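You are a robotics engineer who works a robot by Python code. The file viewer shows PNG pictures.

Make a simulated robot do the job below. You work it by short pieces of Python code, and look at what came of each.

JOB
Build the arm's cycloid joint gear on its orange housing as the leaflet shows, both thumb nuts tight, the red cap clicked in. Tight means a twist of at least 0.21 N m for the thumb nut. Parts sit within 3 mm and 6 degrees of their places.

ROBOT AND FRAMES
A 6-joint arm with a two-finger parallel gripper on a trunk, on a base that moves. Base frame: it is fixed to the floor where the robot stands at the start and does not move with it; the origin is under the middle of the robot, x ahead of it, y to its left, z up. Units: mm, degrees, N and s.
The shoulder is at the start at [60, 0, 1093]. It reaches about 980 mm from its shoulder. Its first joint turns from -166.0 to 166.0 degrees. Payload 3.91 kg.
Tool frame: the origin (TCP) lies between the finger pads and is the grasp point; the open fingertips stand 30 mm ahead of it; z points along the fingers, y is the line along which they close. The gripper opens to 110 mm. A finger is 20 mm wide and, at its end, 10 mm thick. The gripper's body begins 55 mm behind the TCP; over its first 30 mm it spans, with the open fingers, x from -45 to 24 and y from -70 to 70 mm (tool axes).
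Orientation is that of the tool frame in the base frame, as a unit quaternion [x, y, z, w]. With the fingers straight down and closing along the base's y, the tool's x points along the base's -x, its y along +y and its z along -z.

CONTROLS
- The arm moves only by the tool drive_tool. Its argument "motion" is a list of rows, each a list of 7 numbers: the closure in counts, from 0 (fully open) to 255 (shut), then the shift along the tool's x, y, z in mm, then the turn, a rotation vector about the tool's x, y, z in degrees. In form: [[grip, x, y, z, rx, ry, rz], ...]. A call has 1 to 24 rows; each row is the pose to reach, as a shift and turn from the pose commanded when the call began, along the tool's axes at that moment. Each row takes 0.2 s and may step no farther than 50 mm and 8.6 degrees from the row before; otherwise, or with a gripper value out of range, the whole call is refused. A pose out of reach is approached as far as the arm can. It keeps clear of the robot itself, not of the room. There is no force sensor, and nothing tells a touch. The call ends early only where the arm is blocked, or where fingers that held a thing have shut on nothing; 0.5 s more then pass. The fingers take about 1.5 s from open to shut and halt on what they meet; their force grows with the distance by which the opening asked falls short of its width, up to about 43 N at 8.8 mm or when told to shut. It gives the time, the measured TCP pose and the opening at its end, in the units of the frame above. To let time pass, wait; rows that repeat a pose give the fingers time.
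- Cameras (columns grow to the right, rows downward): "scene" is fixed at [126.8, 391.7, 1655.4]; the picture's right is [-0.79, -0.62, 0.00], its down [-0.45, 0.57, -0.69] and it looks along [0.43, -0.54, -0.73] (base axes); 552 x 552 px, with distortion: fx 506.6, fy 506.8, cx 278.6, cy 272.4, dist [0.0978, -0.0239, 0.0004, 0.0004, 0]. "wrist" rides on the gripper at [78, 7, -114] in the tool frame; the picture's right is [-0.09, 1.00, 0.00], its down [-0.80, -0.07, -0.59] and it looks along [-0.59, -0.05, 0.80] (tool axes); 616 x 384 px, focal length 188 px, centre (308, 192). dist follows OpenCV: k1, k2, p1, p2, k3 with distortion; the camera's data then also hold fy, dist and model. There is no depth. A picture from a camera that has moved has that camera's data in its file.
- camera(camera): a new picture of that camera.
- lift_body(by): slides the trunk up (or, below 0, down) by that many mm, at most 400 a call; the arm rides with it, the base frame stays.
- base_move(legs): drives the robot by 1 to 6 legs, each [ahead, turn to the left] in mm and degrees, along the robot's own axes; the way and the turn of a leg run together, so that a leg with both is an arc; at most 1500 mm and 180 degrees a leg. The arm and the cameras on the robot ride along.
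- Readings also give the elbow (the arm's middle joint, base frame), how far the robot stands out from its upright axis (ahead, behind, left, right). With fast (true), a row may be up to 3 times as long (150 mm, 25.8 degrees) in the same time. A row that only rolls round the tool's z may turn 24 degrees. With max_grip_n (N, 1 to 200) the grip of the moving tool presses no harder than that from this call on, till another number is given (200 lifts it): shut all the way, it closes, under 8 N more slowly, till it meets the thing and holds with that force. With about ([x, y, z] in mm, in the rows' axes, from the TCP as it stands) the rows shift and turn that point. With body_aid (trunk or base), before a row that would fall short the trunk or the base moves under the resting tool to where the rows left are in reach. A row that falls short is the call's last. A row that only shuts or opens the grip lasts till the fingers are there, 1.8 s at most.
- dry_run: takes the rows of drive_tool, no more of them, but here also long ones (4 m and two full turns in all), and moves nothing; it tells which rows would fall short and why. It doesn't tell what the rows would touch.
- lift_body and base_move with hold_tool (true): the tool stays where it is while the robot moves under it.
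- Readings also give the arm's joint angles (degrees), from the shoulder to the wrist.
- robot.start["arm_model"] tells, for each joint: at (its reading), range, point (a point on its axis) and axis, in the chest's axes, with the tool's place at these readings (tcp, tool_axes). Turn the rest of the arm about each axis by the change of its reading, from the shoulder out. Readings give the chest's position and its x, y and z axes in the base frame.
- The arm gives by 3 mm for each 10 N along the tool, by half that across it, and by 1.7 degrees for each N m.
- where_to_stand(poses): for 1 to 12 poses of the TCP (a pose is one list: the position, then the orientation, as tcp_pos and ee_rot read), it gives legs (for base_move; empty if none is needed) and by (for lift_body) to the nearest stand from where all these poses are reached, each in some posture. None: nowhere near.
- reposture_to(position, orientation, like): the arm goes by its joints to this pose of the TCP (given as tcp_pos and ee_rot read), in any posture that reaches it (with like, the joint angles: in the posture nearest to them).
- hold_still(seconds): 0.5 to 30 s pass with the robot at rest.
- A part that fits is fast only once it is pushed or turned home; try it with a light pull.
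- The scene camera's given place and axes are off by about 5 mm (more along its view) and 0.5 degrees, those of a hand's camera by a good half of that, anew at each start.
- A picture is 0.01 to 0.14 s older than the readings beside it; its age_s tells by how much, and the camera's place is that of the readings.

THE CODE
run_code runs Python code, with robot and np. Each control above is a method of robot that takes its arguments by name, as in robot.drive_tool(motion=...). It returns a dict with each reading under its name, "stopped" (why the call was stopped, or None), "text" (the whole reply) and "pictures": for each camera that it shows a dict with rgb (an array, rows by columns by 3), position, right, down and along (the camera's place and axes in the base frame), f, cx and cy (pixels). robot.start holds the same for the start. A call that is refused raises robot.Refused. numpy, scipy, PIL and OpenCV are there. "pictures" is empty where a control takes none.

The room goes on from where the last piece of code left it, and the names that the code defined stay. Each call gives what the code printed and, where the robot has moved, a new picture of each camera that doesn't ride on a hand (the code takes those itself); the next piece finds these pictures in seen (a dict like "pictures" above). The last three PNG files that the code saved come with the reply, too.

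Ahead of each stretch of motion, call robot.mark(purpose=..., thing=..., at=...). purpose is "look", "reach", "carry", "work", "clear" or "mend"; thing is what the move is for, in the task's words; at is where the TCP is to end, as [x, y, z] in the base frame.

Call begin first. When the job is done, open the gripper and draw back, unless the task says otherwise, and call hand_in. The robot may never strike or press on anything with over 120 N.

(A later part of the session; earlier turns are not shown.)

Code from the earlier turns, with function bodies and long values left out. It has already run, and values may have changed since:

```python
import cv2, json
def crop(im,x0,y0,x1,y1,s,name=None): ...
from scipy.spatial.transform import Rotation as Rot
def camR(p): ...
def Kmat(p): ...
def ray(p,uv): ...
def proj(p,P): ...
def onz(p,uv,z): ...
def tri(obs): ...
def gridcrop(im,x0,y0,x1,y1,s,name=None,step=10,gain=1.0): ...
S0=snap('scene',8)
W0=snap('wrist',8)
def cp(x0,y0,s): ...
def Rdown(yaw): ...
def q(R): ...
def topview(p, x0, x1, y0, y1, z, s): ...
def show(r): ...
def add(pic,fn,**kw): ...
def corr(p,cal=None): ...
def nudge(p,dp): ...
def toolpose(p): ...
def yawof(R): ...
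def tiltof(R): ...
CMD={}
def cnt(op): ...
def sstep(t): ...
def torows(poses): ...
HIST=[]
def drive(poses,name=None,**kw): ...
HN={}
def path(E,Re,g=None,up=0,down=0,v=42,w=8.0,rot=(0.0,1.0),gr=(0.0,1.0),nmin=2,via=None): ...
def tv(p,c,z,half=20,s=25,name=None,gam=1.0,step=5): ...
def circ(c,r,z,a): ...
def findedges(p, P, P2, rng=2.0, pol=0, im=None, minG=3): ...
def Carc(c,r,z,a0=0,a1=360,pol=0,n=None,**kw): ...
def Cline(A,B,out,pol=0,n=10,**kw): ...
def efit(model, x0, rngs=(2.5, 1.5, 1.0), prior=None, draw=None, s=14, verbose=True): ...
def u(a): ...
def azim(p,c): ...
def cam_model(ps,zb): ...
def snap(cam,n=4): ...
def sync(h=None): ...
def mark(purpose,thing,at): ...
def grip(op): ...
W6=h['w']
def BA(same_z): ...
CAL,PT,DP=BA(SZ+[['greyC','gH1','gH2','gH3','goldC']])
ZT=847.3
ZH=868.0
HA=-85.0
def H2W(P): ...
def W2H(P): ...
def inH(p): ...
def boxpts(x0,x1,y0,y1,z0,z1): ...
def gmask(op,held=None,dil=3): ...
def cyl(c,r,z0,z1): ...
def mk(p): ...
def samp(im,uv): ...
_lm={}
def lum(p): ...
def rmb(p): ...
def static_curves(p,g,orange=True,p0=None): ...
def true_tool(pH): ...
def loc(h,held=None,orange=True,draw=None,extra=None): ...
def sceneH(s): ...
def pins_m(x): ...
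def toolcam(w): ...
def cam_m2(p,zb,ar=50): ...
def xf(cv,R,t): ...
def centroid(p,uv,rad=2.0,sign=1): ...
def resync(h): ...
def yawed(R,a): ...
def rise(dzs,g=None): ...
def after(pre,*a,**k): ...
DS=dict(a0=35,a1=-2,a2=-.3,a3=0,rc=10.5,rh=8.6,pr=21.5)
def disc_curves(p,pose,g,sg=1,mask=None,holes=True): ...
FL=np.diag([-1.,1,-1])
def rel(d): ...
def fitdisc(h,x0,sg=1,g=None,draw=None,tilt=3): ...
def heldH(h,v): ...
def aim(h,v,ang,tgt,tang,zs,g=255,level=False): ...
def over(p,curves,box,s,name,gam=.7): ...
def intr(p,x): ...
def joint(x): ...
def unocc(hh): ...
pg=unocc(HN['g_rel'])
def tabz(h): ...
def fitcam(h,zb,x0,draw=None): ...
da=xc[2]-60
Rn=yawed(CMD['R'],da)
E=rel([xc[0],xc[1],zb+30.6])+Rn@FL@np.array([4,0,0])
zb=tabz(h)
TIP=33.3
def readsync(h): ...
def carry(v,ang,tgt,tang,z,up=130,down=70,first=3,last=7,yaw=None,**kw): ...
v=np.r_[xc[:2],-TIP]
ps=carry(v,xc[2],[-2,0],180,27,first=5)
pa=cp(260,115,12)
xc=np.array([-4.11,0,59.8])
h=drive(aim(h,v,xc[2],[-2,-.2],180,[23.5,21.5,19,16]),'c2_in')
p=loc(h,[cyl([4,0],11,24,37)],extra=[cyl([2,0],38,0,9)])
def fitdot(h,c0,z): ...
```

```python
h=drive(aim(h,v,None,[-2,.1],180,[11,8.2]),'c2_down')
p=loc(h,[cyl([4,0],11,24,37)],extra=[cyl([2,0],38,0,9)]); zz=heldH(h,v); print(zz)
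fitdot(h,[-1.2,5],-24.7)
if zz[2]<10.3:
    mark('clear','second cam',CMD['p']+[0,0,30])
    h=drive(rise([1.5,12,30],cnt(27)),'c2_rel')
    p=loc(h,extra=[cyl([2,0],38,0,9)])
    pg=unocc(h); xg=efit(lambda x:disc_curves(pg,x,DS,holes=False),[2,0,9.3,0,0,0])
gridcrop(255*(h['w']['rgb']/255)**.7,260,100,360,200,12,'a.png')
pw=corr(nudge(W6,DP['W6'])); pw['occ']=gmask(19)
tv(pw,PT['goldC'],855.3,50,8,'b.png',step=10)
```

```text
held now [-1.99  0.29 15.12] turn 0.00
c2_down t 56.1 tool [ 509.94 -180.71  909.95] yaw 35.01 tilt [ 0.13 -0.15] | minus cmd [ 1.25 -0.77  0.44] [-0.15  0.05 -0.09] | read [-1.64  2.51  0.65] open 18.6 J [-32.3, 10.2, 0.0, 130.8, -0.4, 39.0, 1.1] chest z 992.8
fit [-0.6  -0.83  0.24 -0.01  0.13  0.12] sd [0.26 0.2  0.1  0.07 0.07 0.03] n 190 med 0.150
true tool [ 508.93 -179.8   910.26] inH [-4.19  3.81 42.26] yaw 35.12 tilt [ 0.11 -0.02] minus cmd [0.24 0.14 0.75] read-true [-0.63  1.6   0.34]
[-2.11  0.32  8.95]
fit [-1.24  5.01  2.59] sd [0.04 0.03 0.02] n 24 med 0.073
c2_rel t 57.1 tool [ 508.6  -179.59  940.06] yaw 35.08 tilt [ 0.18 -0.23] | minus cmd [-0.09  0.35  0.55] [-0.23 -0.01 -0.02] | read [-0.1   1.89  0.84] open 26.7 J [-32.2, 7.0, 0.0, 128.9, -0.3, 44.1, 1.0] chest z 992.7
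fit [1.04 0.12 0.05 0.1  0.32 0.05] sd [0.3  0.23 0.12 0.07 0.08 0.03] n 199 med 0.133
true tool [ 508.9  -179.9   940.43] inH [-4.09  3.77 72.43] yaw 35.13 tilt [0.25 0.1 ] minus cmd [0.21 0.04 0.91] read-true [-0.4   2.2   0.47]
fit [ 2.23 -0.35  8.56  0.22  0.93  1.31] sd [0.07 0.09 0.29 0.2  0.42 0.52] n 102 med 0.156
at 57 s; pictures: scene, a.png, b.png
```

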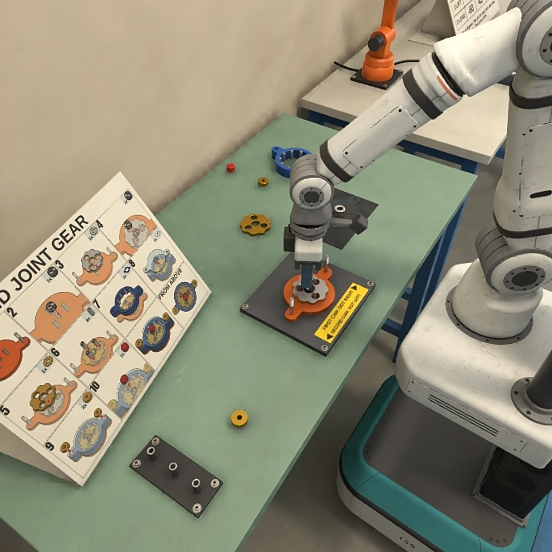

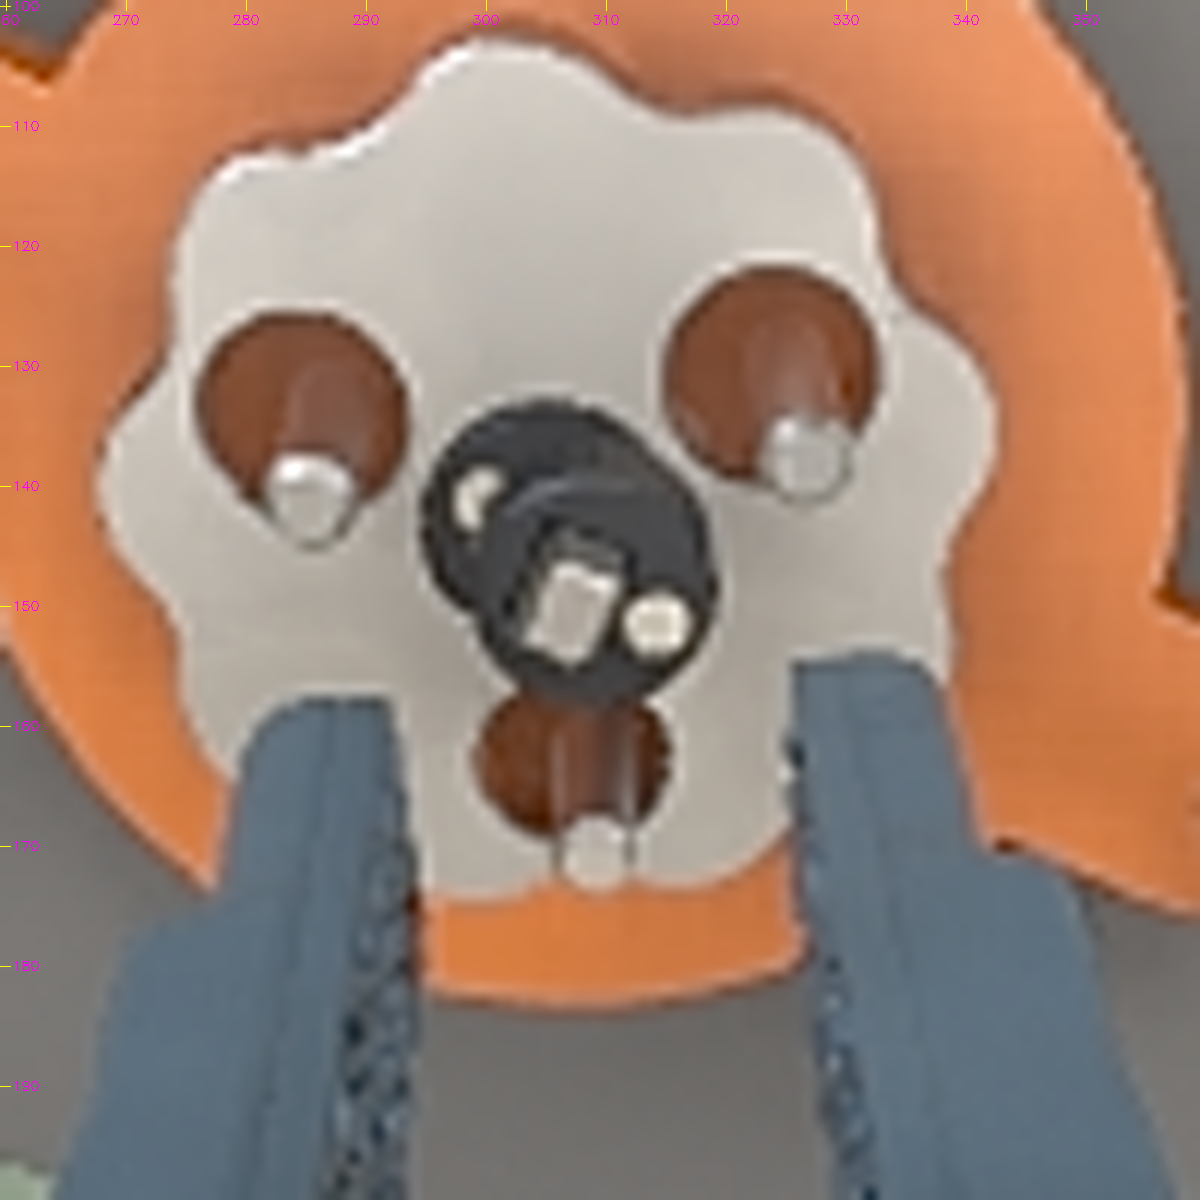

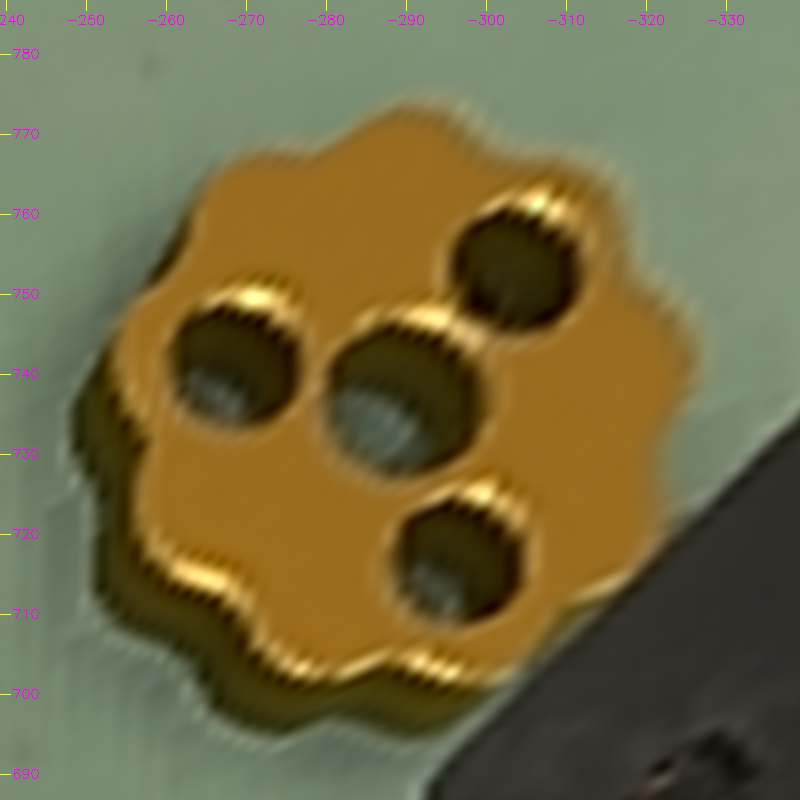

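```python
resync(h); gc=np.array([736.9,-289.6])
mark('reach','brass disc',np.r_[gc,880])
h=drive(path(np.r_[gc,905],Rdown(68.5),cnt(88),up=25,down=50,gr=(.05,.7)),'y_hover')
tc=toolcam(h['w']); tc['occ']=gmask(h['r']['opening'])
DY=dict(DS,im=rmb)
xd=fitdisc(h,[0,0,tabz(h)+8,10,0,0],-1,DY,'a.png',tilt=.3); print(tabz(h))
gridcrop(h['w']['rgb'],220,90,400,220,8,'b.png')
```

```text
y_hover t 59.3 tool [ 736.65 -288.27  906.29] yaw 68.75 tilt [-0.34 -0.17] | minus cmd [-0.25  1.33  1.29] [-0.17  0.34  0.25] | read [-1.75  0.47  0.21] open 88.2 J [-8.0, 30.0, 0.0, 100.0, -0.2, 50.2, -57.0] chest z 992.7
fit [ -1.1   -1.1  -49.84   9.7   -0.05  -0.79] sd [0.06 0.03 0.14 0.09 0.14 0.17] n 276 med 0.131
-59.23002562077522
at 59 s; pictures: scene, a.png, b.png
```

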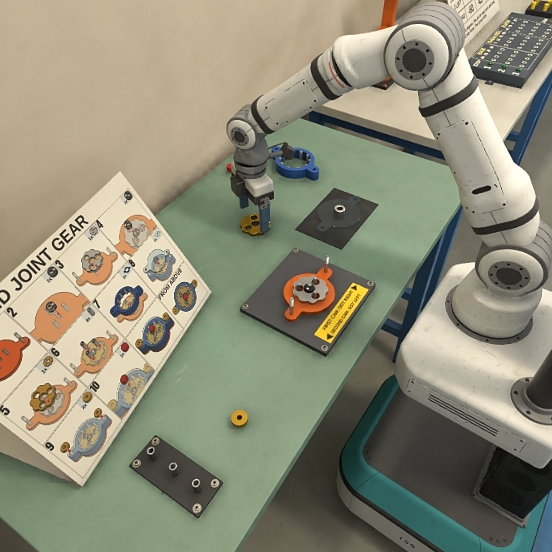

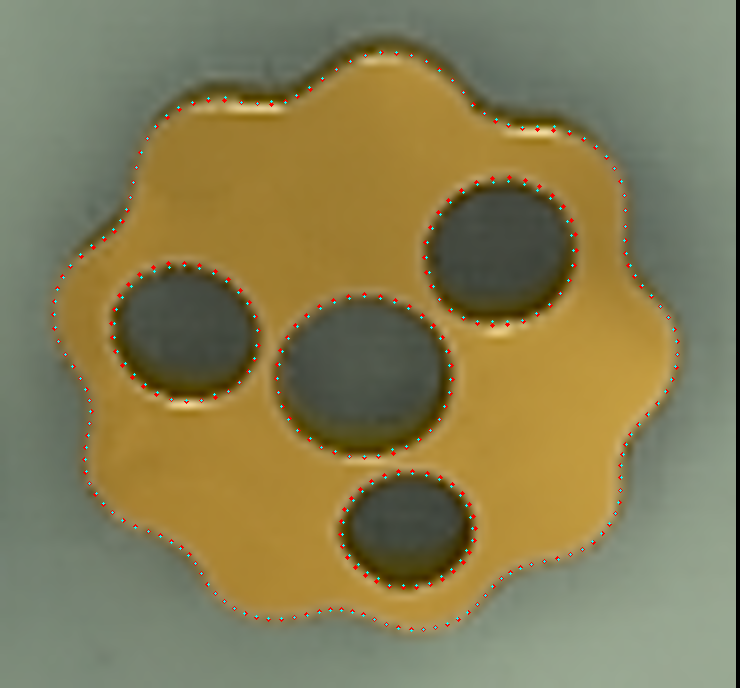

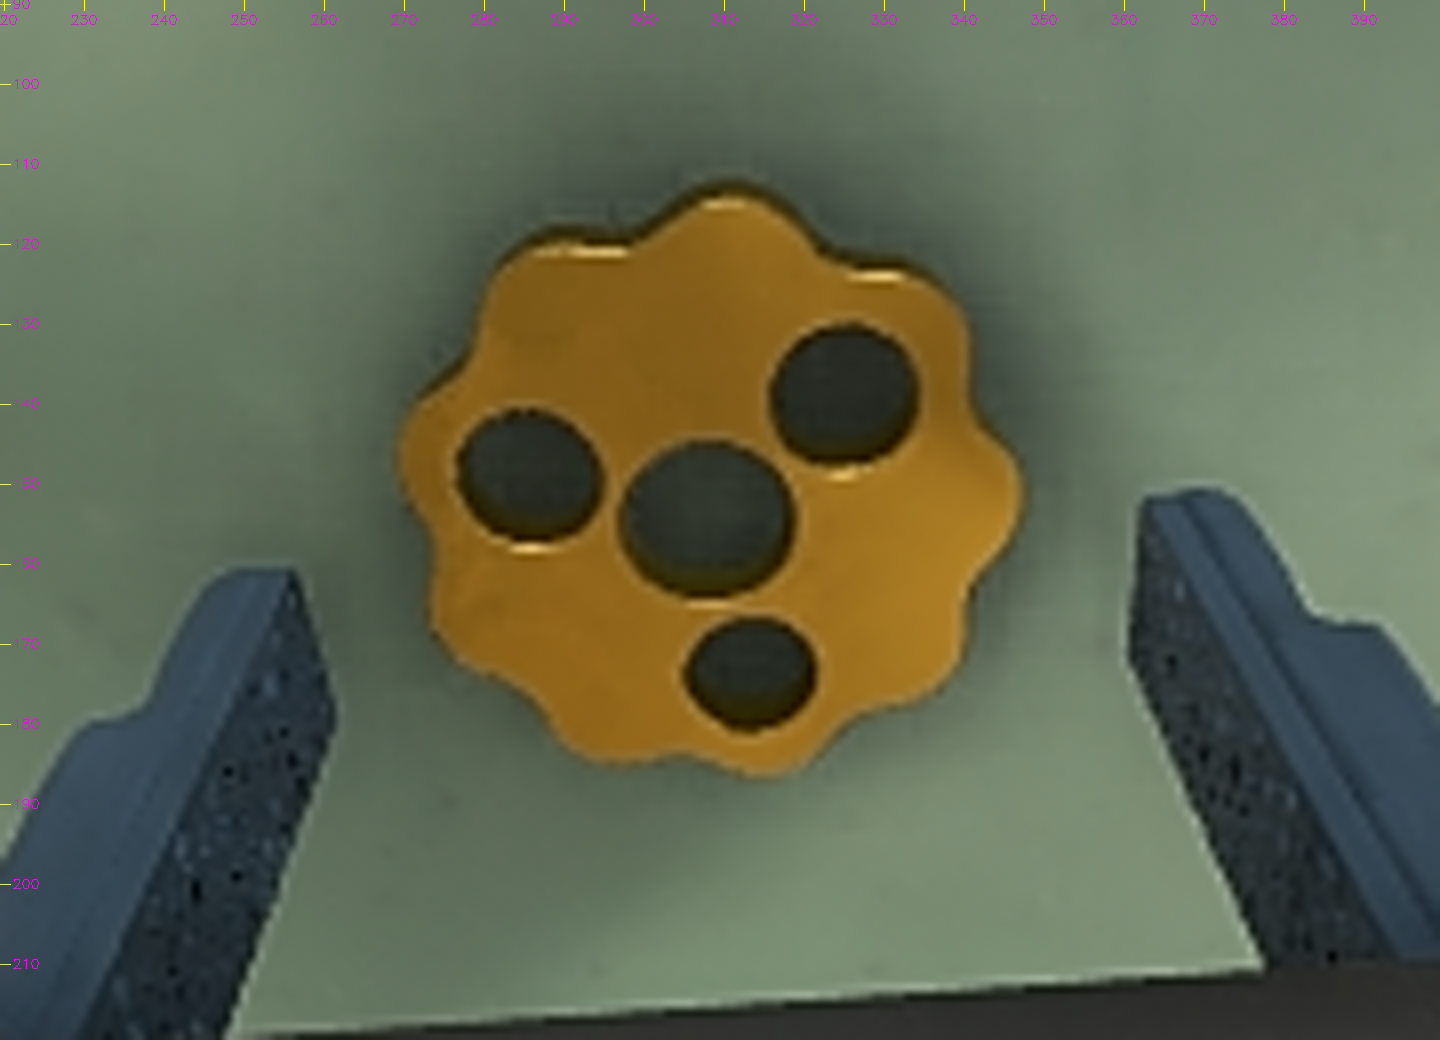

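```python
def fitdisc2(h,x0,draw=None):
    tc=toolcam(h['w']); tc['occ']=gmask(h['r']['opening'],dil=2)
    return efit(lambda x:disc_curves(tc,x[:6],dict(DY,a0=DS['a0']+x[6],rc=DS['rc']-x[6],rh=DS['rh']-x[6]),-1),list(x0[:6])+[0],rngs=(4,2,1,1),prior=[9,9,9,9,.5,.5,1],draw=draw)
xd=fitdisc2(h,xd)
h=drive(path(rel([xd[0],xd[1]+.8,-25.3]),yawed(CMD['R'],-.3),cnt(82),v=14),'y_at')
xd=fitdisc2(h,[0,-.8,-25,10,0,0])
if abs(xd[0])<2 and abs(xd[1]+.8)<2 and -27<xd[2]<-22.2:
    h=drive(grip(0),'y_grip',max_grip_n=35)
    xd=fitdisc2(h,xd); xdg=xd.copy()
    if 69<h['r']['opening']<75:
        v=np.r_[xd[:2],xd[2]-9]; readsync(h)
        ps=carry(v,xd[3],[-2,0],120,30,up=110,down=50)
        mark('carry','brass disc',np.r_[ps[-1][0][:2],ZH+9-v[2]])
        h=drive(ps,'y_over')
        p=loc(h,[cyl([0,0],39,22,36)],extra=[cyl([2,0],38,0,9)]); print(heldH(h,v))
        tc=toolcam(h['w'])
        over(tc,[cv['P'] for _,cv in disc_curves(tc,xd[:6],DS,-1)],(255,100,365,215),12,'a.png')
```

```text
fit [ -0.71  -1.13 -50.61   9.69  -0.06  -0.77   0.21] sd [0.04 0.01 0.08 0.05 0.09 0.08 0.01] n 277 med 0.080
y_at t 60.4 tool [ 736.89 -288.47  879.94] yaw 68.65 tilt [-0.28 -0.24] | minus cmd [-0.07  1.92  0.24] [-0.24  0.28  0.45] | read [ 0.01 -0.23  1.16] open 82.6 J [-7.8, 32.3, 0.0, 100.9, -0.2, 47.1, -57.1] chest z 992.7
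fit [  0.14   0.1  -24.67   9.74  -0.08  -0.69   0.21] sd [0.04 0.02 0.08 0.06 0.09 0.09 0.01] n 277 med 0.098
y_grip t 61.3 tool [ 738.56 -290.27  879.18] yaw 68.24 tilt [-0.19 -0.17] | minus cmd [ 1.61  0.11 -0.52] [-0.17  0.19  0.04] | read [-1.76  1.27  1.82] open 71.7 J [-7.8, 32.2, 0.0, 101.0, -0.2, 46.9, -56.7] chest z 992.7
fit [ -0.02  -0.82 -24.54  10.14  -0.35  -0.79   0.22] sd [0.05 0.02 0.1  0.07 0.11 0.11 0.01] n 248 med 0.103
[(125, 223, 15), (125, 222, 36), (117, 209, 70), (102, 182, 91), (83, 150, 102), (64, 117, 107), (45, 84, 109), (26, 50, 107), (8, 18, 99), (-2, 1, 82), (-3, 0, 71), (-3, 0, 64)]
y_over t 64.0 tool [ 505.22 -182.26  931.39] yaw 25.00 tilt [-0.1  -0.17] | minus cmd [ 0.22 -0.71 -0.15] [-0.17  0.1   0.14] | read [-0.82  1.26  0.51] open 71.7 J [-32.2, 7.3, 0.0, 130.3, -0.2, 42.5, 11.0] chest z 992.7
fit [ 0.34 -0.82 -0.53  0.11  0.12  0.07] sd [0.27 0.25 0.1  0.08 0.07 0.03] n 174 med 0.125
true tool [ 504.59 -182.32  931.06] inH [-2.05 -0.74 63.06] yaw 25.07 tilt [-0.   -0.05] minus cmd [-0.41 -0.77 -0.48] read-true [-0.19  1.32  0.84]
[-1.25 -0.47 29.52]
at 64 s; pictures: scene, a.png
```

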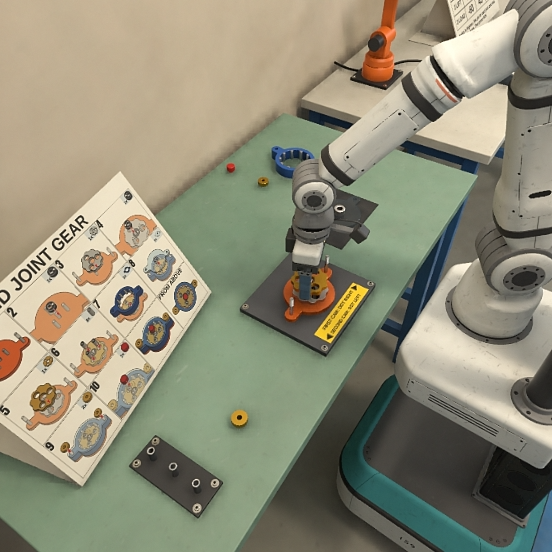

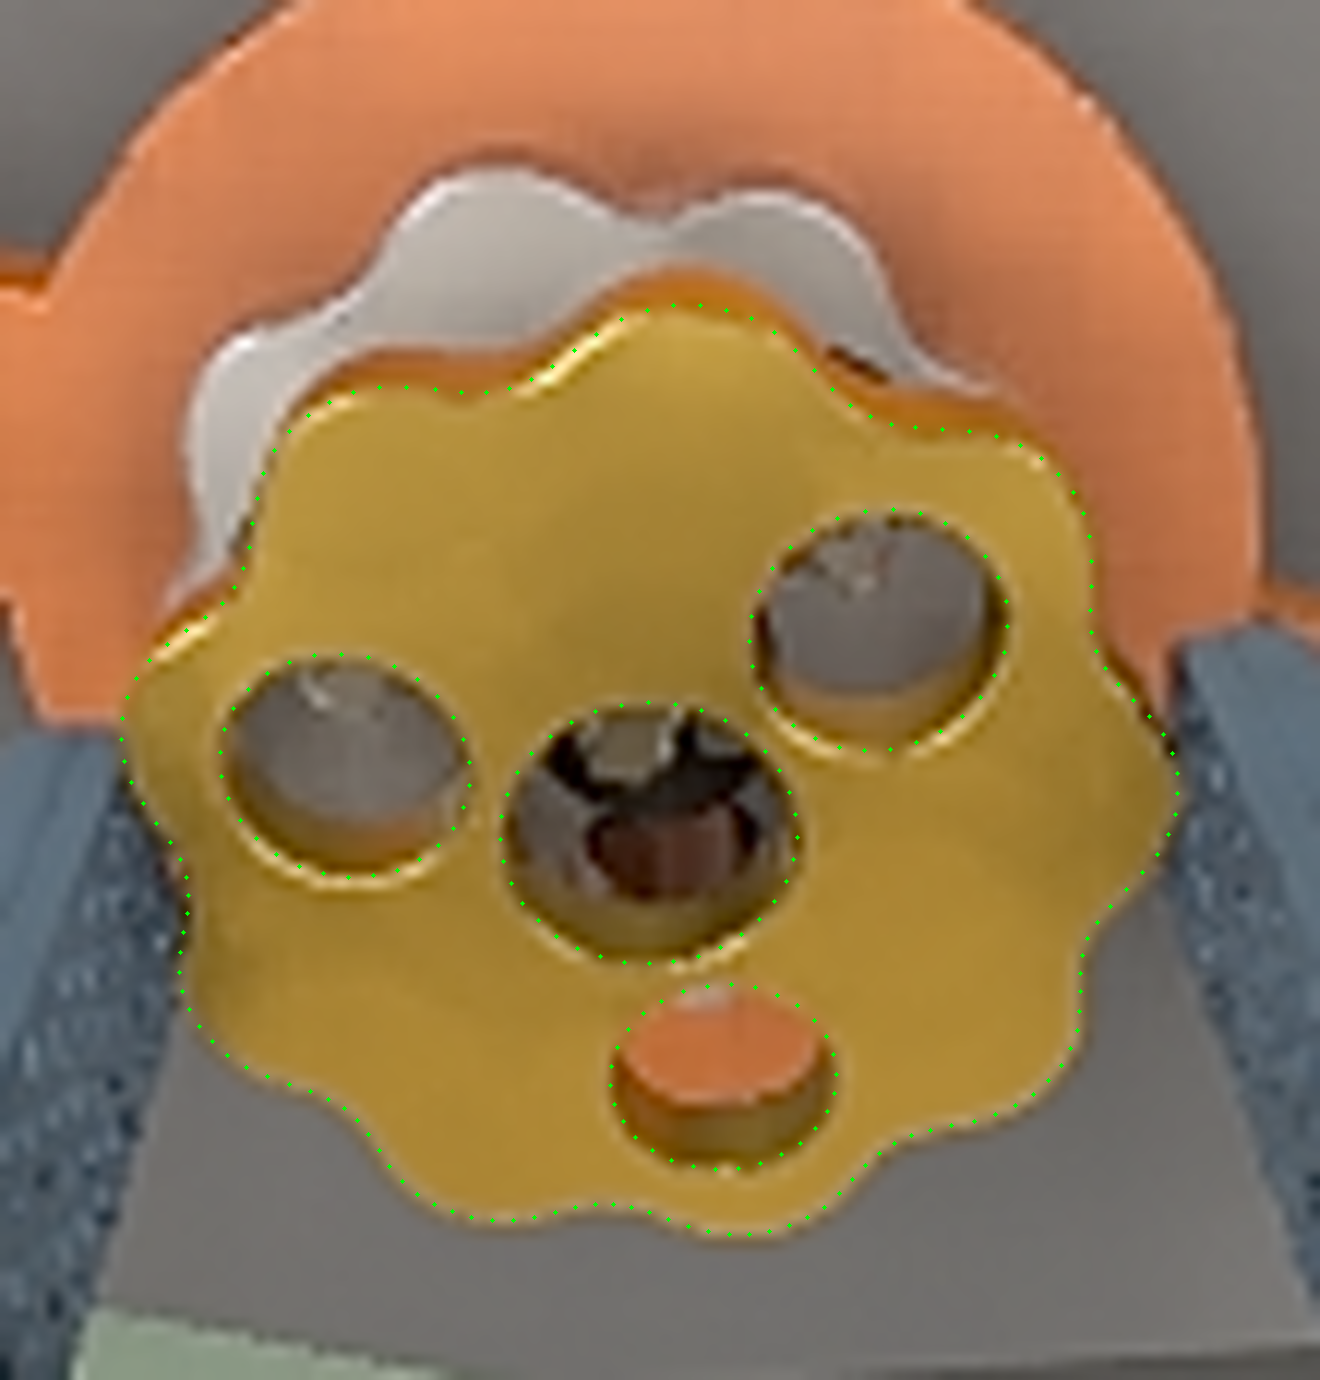

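```python
h=drive(aim(h,v,xd[3],[-2.05,-.25],120,[24,19.5,16.5,13,10,8.2]),'y_down')
p=loc(h,[cyl([0,0],39,22,36)],extra=[cyl([2,0],38,0,9)]); zz=heldH(h,v); print(zz,yawof(h['tR'])+xd[3]-HA)
tc=toolcam(h['w'])
over(tc,[cv['P'] for _,cv in disc_curves(tc,xd[:6],DS,-1)],(255,100,365,215),12,'a.png')
for k in ['rol1','rol2','rol3']: print(PT[k])
print(tri([(corr(S0),(120,172)),(corr(W0),(1210/2,700/2))]))
Sc=corr(S0); BL=onz(Sc,(82,486),ZT); BR=onz(Sc,(211,292.5),ZT); print(BL,BR)
ex=(BR-BL)/np.linalg.norm(BR-BL); dr=ray(Sc,(120,172)); TR=Sc['position']+dr*((BR-Sc['position'])@ex)/(dr@ex); print('top right',TR)
```

```text
held now [-1.25 -0.47 29.52] turn -0.21
y_down t 65.6 tool [ 505.01 -181.04  910.13] yaw 25.05 tilt [-0.14 -0.2 ] | minus cmd [0.26 0.46 0.39] [-0.15  0.14  0.19] | read [-1.61 -0.06  1.37] open 71.7 J [-32.4, 9.7, 0.0, 131.5, -0.2, 38.9, 11.0] chest z 992.7
fit [ 1.16 -1.36  0.2   0.24  0.23  0.09] sd [0.25 0.29 0.09 0.11 0.07 0.04] n 163 med 0.149
true tool [ 504.15 -181.69  910.74] inH [-2.72 -1.12 42.74] yaw 25.14 tilt [0.08 0.06] minus cmd [-0.59 -0.19  1.  ] read-true [-0.75  0.59  0.76]
[-1.97 -0.8   9.2 ] 120.28113912558439
[414.19 229.05 876.61]
[459.09 233.   876.59]
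[503.97 236.92 876.56]
(array([ 620.24,   90.54, 1220.14]), [array([ 7.53, 26.76]), array([ 7.52, 27.49])])
[557.78 330.42 847.3 ] [673.41 -71.49 847.3 ]
top right [ 818.17  -29.85 1106.63]
at 66 s; pictures: scene, a.png
```

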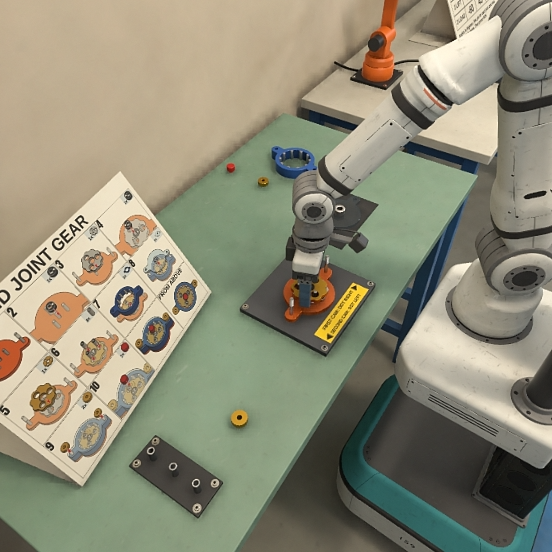

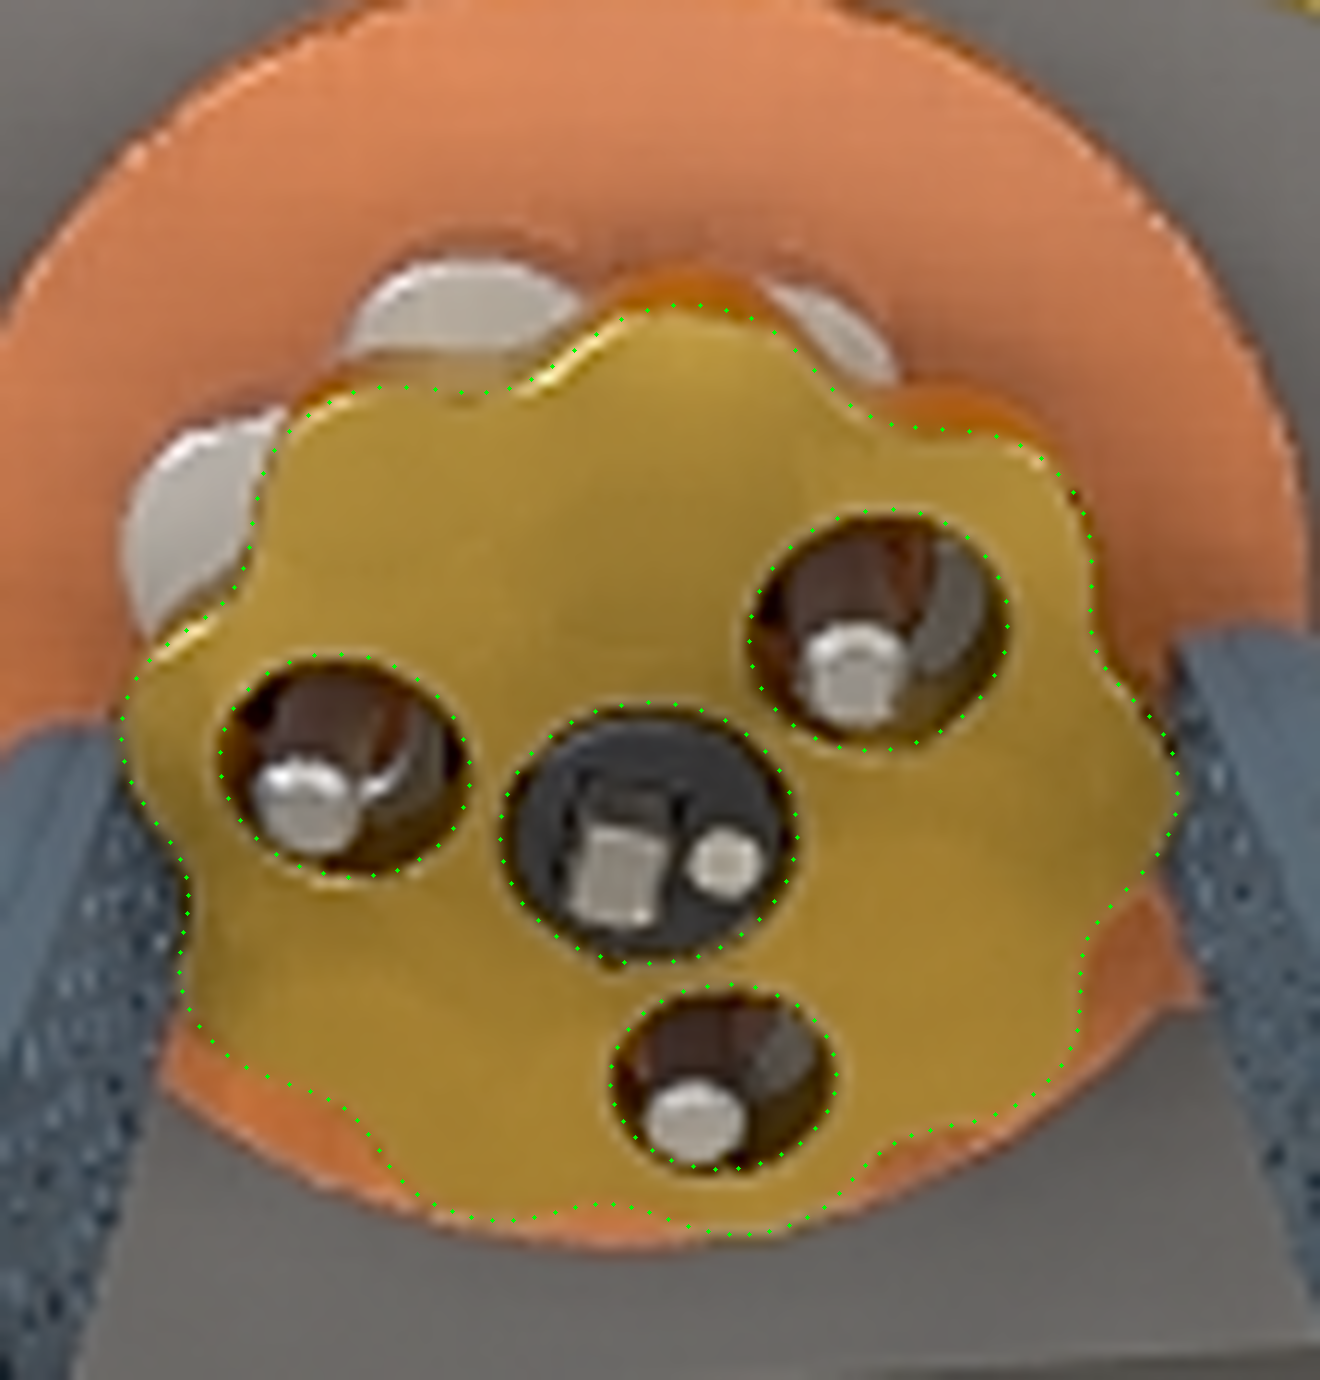

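```python
mark('clear','brass disc',CMD['p']+[0,0,30])
h=drive(grip(79)+rise([10,30],cnt(79)),'y_rel')
STACK=[cyl([2,0],38,0,9),cyl([-2,0],38,9,19)]
p=loc(h,extra=STACK); pg=unocc(h)
def gmb(p):
    k=('g',id(p['rgb']))
    if k not in _lm: _lm[k]=(p['rgb'],p['rgb'][...,1]-p['rgb'][...,2])
    return _lm[k][1]
xg=efit(lambda x:disc_curves(pg,x,dict(DS,im=gmb,a0=DS['a0']+.15,rc=DS['rc']-.15,rh=DS['rh']-.15),-1),[-2,0,18.3,0,0,0],draw='b.png')
resync(h)
mark('reach','first roller',np.r_[PT['rol1'][:2],902])
h=drive(path(np.r_[PT['rol1'][:2],925],Rdown(85),cnt(28),up=60,down=60,gr=(.15,.8)),'r1_hover')
crop(h['w']['rgb'],0,0,616,384,2.5,'w.png')
gridcrop(255*(h['w']['rgb']/255)**.7,170,110,360,210,9,'a.png')
```

```text
y_rel t 67.3 tool [ 504.96 -182.49  940.08] yaw 24.53 tilt [-0.08 -0.24] | minus cmd [ 0.22 -1.    0.34] [-0.2   0.08 -0.33] | read [-0.66  2.09  0.52] open 78.8 J [-32.3, 6.5, 0.0, 129.7, -0.1, 44.0, 11.4] chest z 992.7
fit [-0.21 -0.41 -0.67 -0.04  0.28  0.09] sd [0.31 0.22 0.1  0.06 0.08 0.03] n 206 med 0.127
true tool [ 504.35 -181.66  939.46] inH [-2.73 -0.91 71.46] yaw 24.62 tilt [-0.15  0.03] minus cmd [-0.39 -0.17 -0.28] read-true [-0.05  1.26  1.14]
fit [-2.05 -0.54 17.42 -0.22  0.69  0.4 ] sd [0.04 0.08 0.18 0.11 0.22 0.22] n 252 med 0.136
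r1_hover t 70.6 tool [412.82 228.17 924.01] yaw 84.88 tilt [ 0.07 -0.46] | minus cmd [-1.37 -0.88 -0.99] [-0.46 -0.07 -0.12] | read [-1.22  2.93 -1.11] open 27.7 J [-68.4, 44.7, 0.0, 70.4, -0.3, 65.3, -12.8] chest z 992.7
at 71 s; pictures: scene, b.png, w.png, a.png
```

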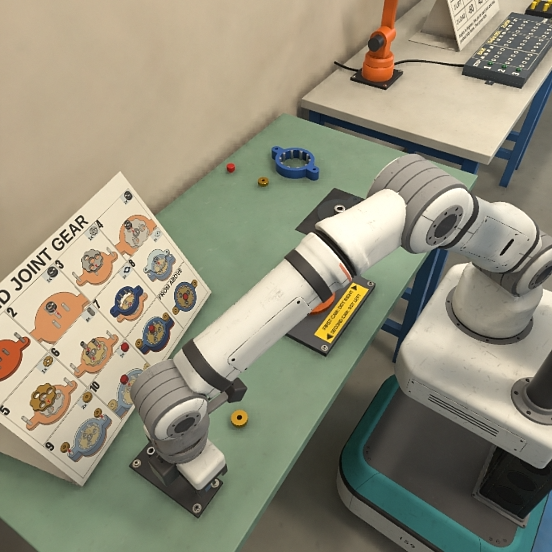

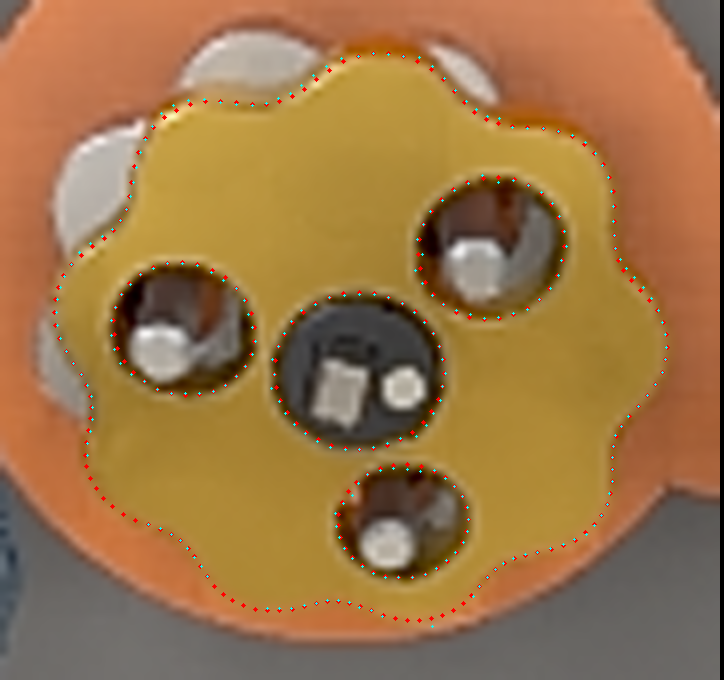

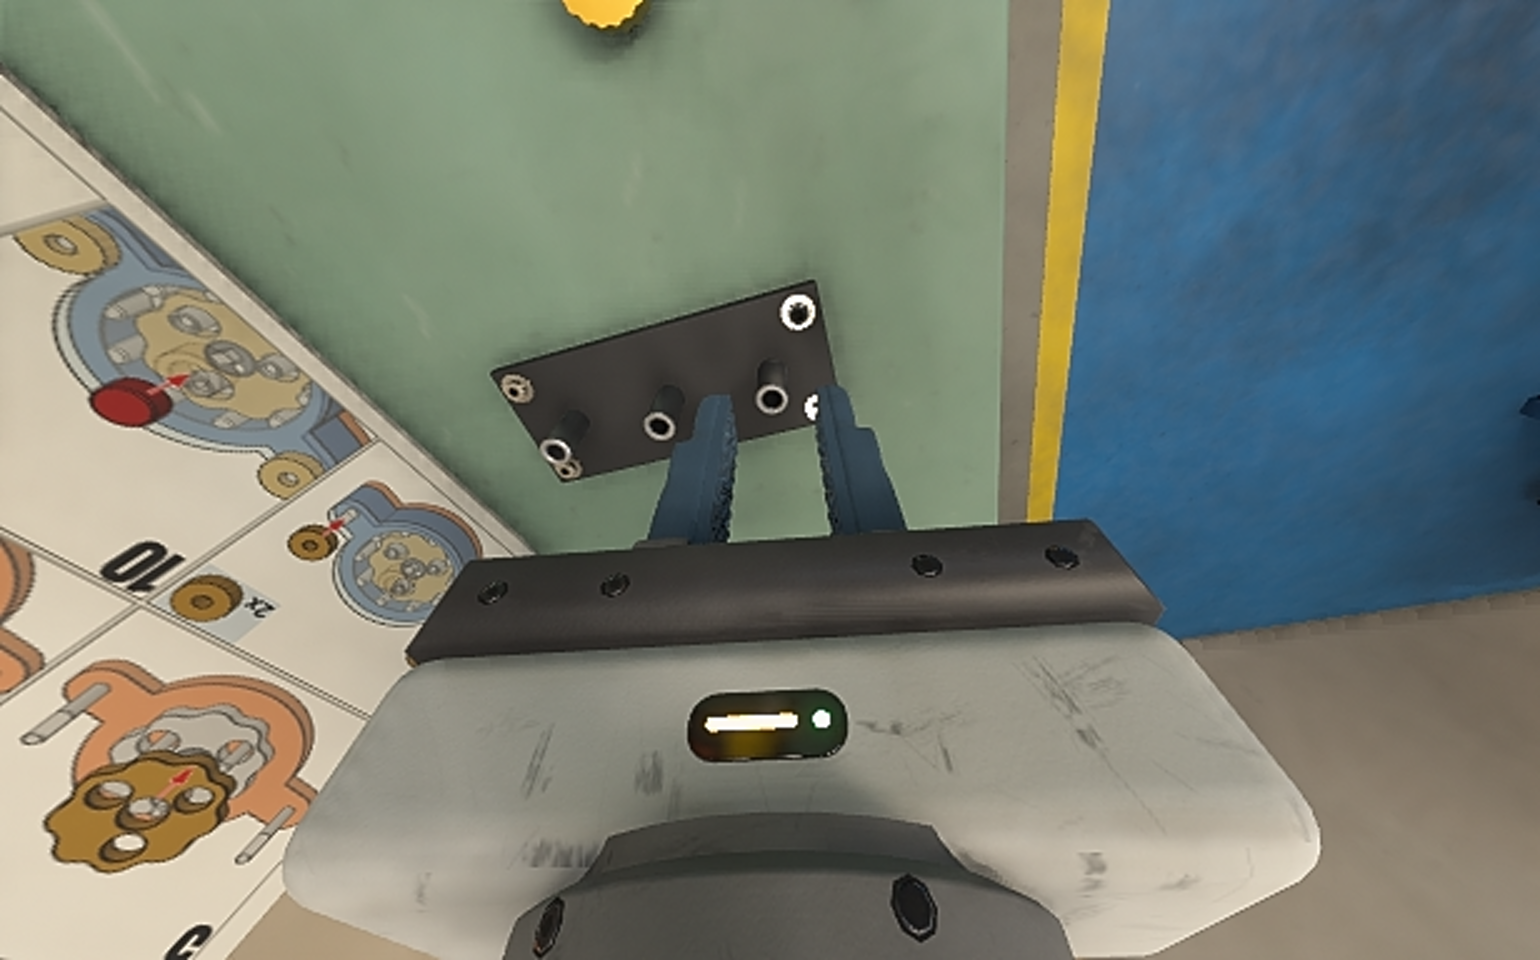

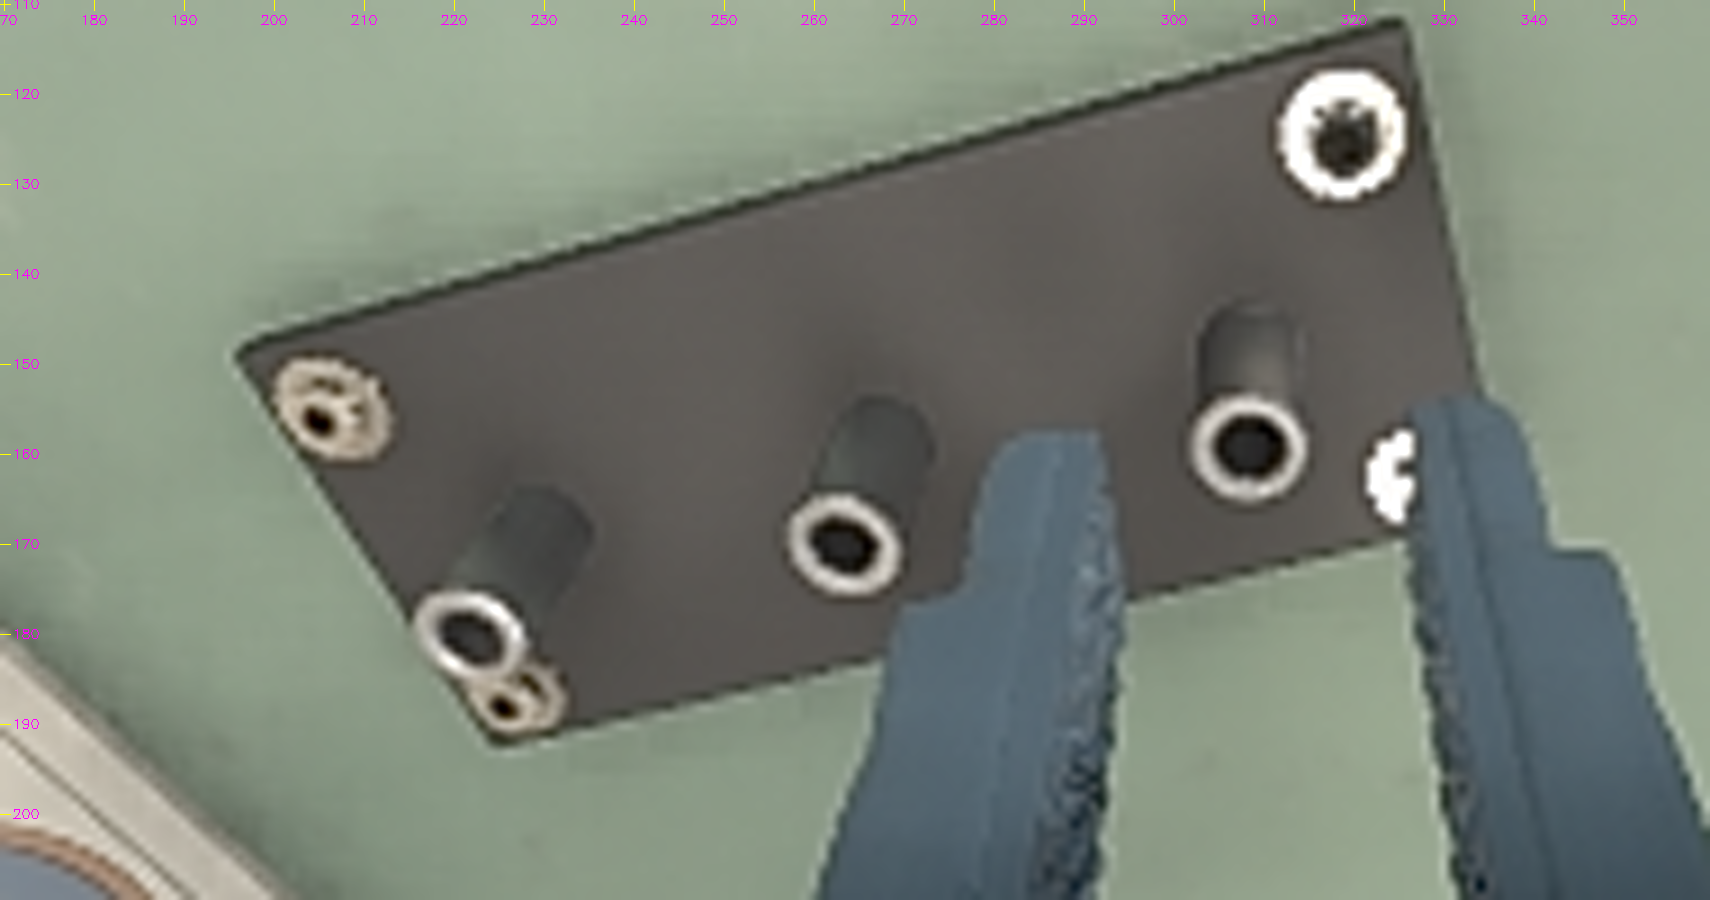

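```python
RK=dict(ro=6,ri=3.9,hh=24,x0=-22,x1=112,y0=-28,y1=28,th=5)
def poseR(x): return Rot.from_rotvec([x[4],x[5],0],degrees=True).as_matrix()@Rot.from_euler('z',x[3],degrees=True).as_matrix()
def rack_curves(p,x,g,which,x00):
    R=poseR(x); m=mk(p); L=[]; c=poseR(x00).T@(p['position']-x00[:3])
    occ=p['occ'].copy()
    for k in which:
        cv2.fillConvexPoly(occ,cv2.convexHull(np.round(proj(p,cyl([45*k,0],9,-24,0)@poseR(x00).T+x00[:3])).astype(np.int32)),1)
    m2=mk(dict(p,occ=occ))
    for k in which:
        az=np.degrees(np.arctan2(c[1],c[0]-45*k))
        L+=[Carc([45*k,0],g['ro'],0,0,360,-1,30,mask=m,minG=25),Carc([45*k,0],g['ri'],0,0,360,1,24,mask=m,minG=25),Carc([45*k,0],6,-g['hh'],az-60,az+60,1,12,mask=m,minG=3,w=.5)]
    x0,x1,y0,y1=[g[k] for k in('x0','x1','y0','y1')]
    for A,B,out,dd in[([x0+14,y0],[x1-14,y0],[0,-1,0],-28-c[1]),([x0+14,y1],[x1-14,y1],[0,1,0],c[1]-28),([x0,y0+14],[x0,y1-14],[-1,0,0],-22-c[0]),([x1,y0+14],[x1,y1-14],[1,0,0],c[0]-112)]:
        z=-g['hh']-(g['th'] if dd>0 else 0); L.append(Cline(A+[z],B+[z],out,1,20,mask=m2,minG=20,w=.7))
    return [(p,xf(cv,R,np.array(x[:3]))) for cv in L]
tc=toolcam(h['w']); tc['occ']=gmask(h['r']['opening'],dil=2)
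ra=cp(170,110,9); T3=onz(tc,[ra(1249,447),ra(845,544),ra(469,635)],-47.); print(T3,np.linalg.norm(np.diff(T3,axis=0),axis=1))
print(onz(tc,[ra(1407,18),ra(233,352),ra(494,746)],-71.))
x00=np.r_[T3[0],np.degrees(np.arctan2(*(T3[2]-T3[0])[1::-1])),0,0]
RN=['ro','ri','hh','x0','x1','y0','y1']
xr=efit(lambda x:rack_curves(tc,x[:6],dict(RK,**dict(zip(RN,x[6:]))),[0,1,2],x00),np.r_[x00,[RK[k] for k in RN]],rngs=(3,2,1,1),prior=[9,9,9,9,.1,.1]+[5]*7,draw='a.png')
RK.update(zip(RN,xr[6:]))
```

```text
[[  1.94  -1.16 -47.  ]
 [  9.58 -45.96 -47.  ]
 [ 17.35 -90.98 -47.  ]] [45.44 45.69]
[[ -33.09   18.36  -71.  ]
 [  -8.7  -118.49  -71.  ]
 [  49.71 -108.64  -71.  ]]
fit [  1.2   -1.06 -45.22 -80.17   0.06   0.     5.85   3.85  24.41 -22.   113.65 -29.91  29.25] sd [0.09 0.03 0.15 0.04 0.07 0.04 0.02 0.02 0.13 2.02 0.12 0.06 0.11] n 236 med 0.082
at 71 s; pictures: a.png
```

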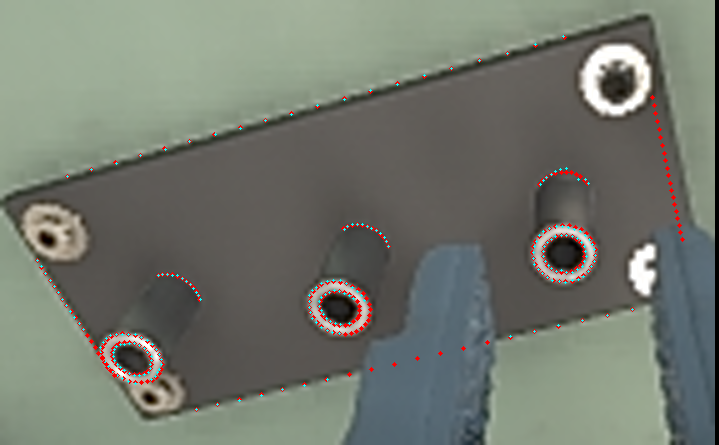

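```python
A=[];B=[]
for k in HIST:
    if 'tp' in k:
        Rr=(k['tR']@FL)[:2,:2]
        for m_,wg in((np.array(k['r']['tcp_pos']),1.5),(k['p'],1)):
            A.append(np.c_[np.eye(2),Rr]*wg); B.append((m_-k['tp'])[:2]*wg)
sol=np.linalg.lstsq(np.vstack(A),np.concatenate(B),rcond=None)[0]; print(sol)
OFF=FL@np.array([1.6,0,-3.3])
def torows(poses):
    p0,R0=CMD['p']+CMD['R']@OFF,CMD['R']
    return [[float(g)]+[float(v) for v in R0.T@(np.array(p)+R@OFF-p0)]+[float(v) for v in Rot.from_matrix(R0.T@R).as_rotvec(degrees=True)] for p,R,g in poses]
def readsync(h):
    CMD['p']=(2*np.array(h['r']['tcp_pos'])+h['p'])/3-np.r_[sol[:2],.7]-CMD['R']@FL@np.r_[sol[2:],0]
RK['x0']=-24.3; RK['th']=6
xr=efit(lambda x:rack_curves(tc,x[:6],dict(RK,**dict(zip(RN,x[6:]))),[0,1,2],x00),np.r_[xr[:6],[RK[k] for k in RN]],rngs=(3,2,1,1),prior=[9,9,9,9,.1,.1]+[5]*7)
RK.update(zip(RN,xr[6:]))
def fitrack(h,x0,which,draw=None):
    tc=toolcam(h['w']); tc['occ']=gmask(h['r']['opening'],dil=2); x0=np.array(x0,float)
    return efit(lambda x:rack_curves(tc,x,RK,which,x0),x0,rngs=(3,2,1,1),prior=[9,9,9,9,.2,.2],draw=draw)
def fitring(h,c0,z,draw=None):
    tc=toolcam(h['w'])
    return efit(lambda x:[(tc,Carc(x[:2],x[2],z,-55,55,-1,12,minG=12)),(tc,Carc(x[:2],x[2],z,125,235,-1,12,minG=12)),(tc,Carc(x[:2],x[3],z,0,360,1,24,minG=12))],list(c0[:2])+[5.85,3.85],rngs=(1.8,1,1),draw=draw)
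h=drive(path(rel([xr[0]-1.6,xr[1],xr[2]+25.5]),CMD['R'],cnt(21),v=12),'r1_at')
xr=fitrack(h,[1.6,0,-25.5,xr[3],0,0],[0,1,2],'a.png'); xo=fitring(h,xr,xr[2])
```

```text
[-1.32  0.43  1.37 -0.2 ]
fit [  1.15  -1.05 -45.12 -80.14   0.11   0.01   5.85   3.85  24.39 -25.06 113.68 -29.66  29.3 ] sd [0.08 0.03 0.14 0.04 0.06 0.04 0.02 0.02 0.12 0.07 0.11 0.06 0.1 ] n 250 med 0.076
r1_at t 71.7 tool [414.8  228.79 903.77] yaw 84.96 tilt [ 0.22 -0.36] | minus cmd [-0.39  0.28 -1.6 ] [-0.36 -0.22 -0.04] | read [-1.9   1.91  1.23] open 21.9 J [-68.3, 45.7, 0.0, 71.6, -0.3, 63.0, -12.9] chest z 992.7
fit [  1.66   0.1  -25.97 -80.05   0.09   0.21] sd [0.08 0.04 0.12 0.05 0.07 0.11] n 245 med 0.103
fit [1.88 0.12 5.65 4.09] sd [0.02 0.02 0.02 0.02] n 48 med 0.065
at 72 s; pictures: scene, a.png
```

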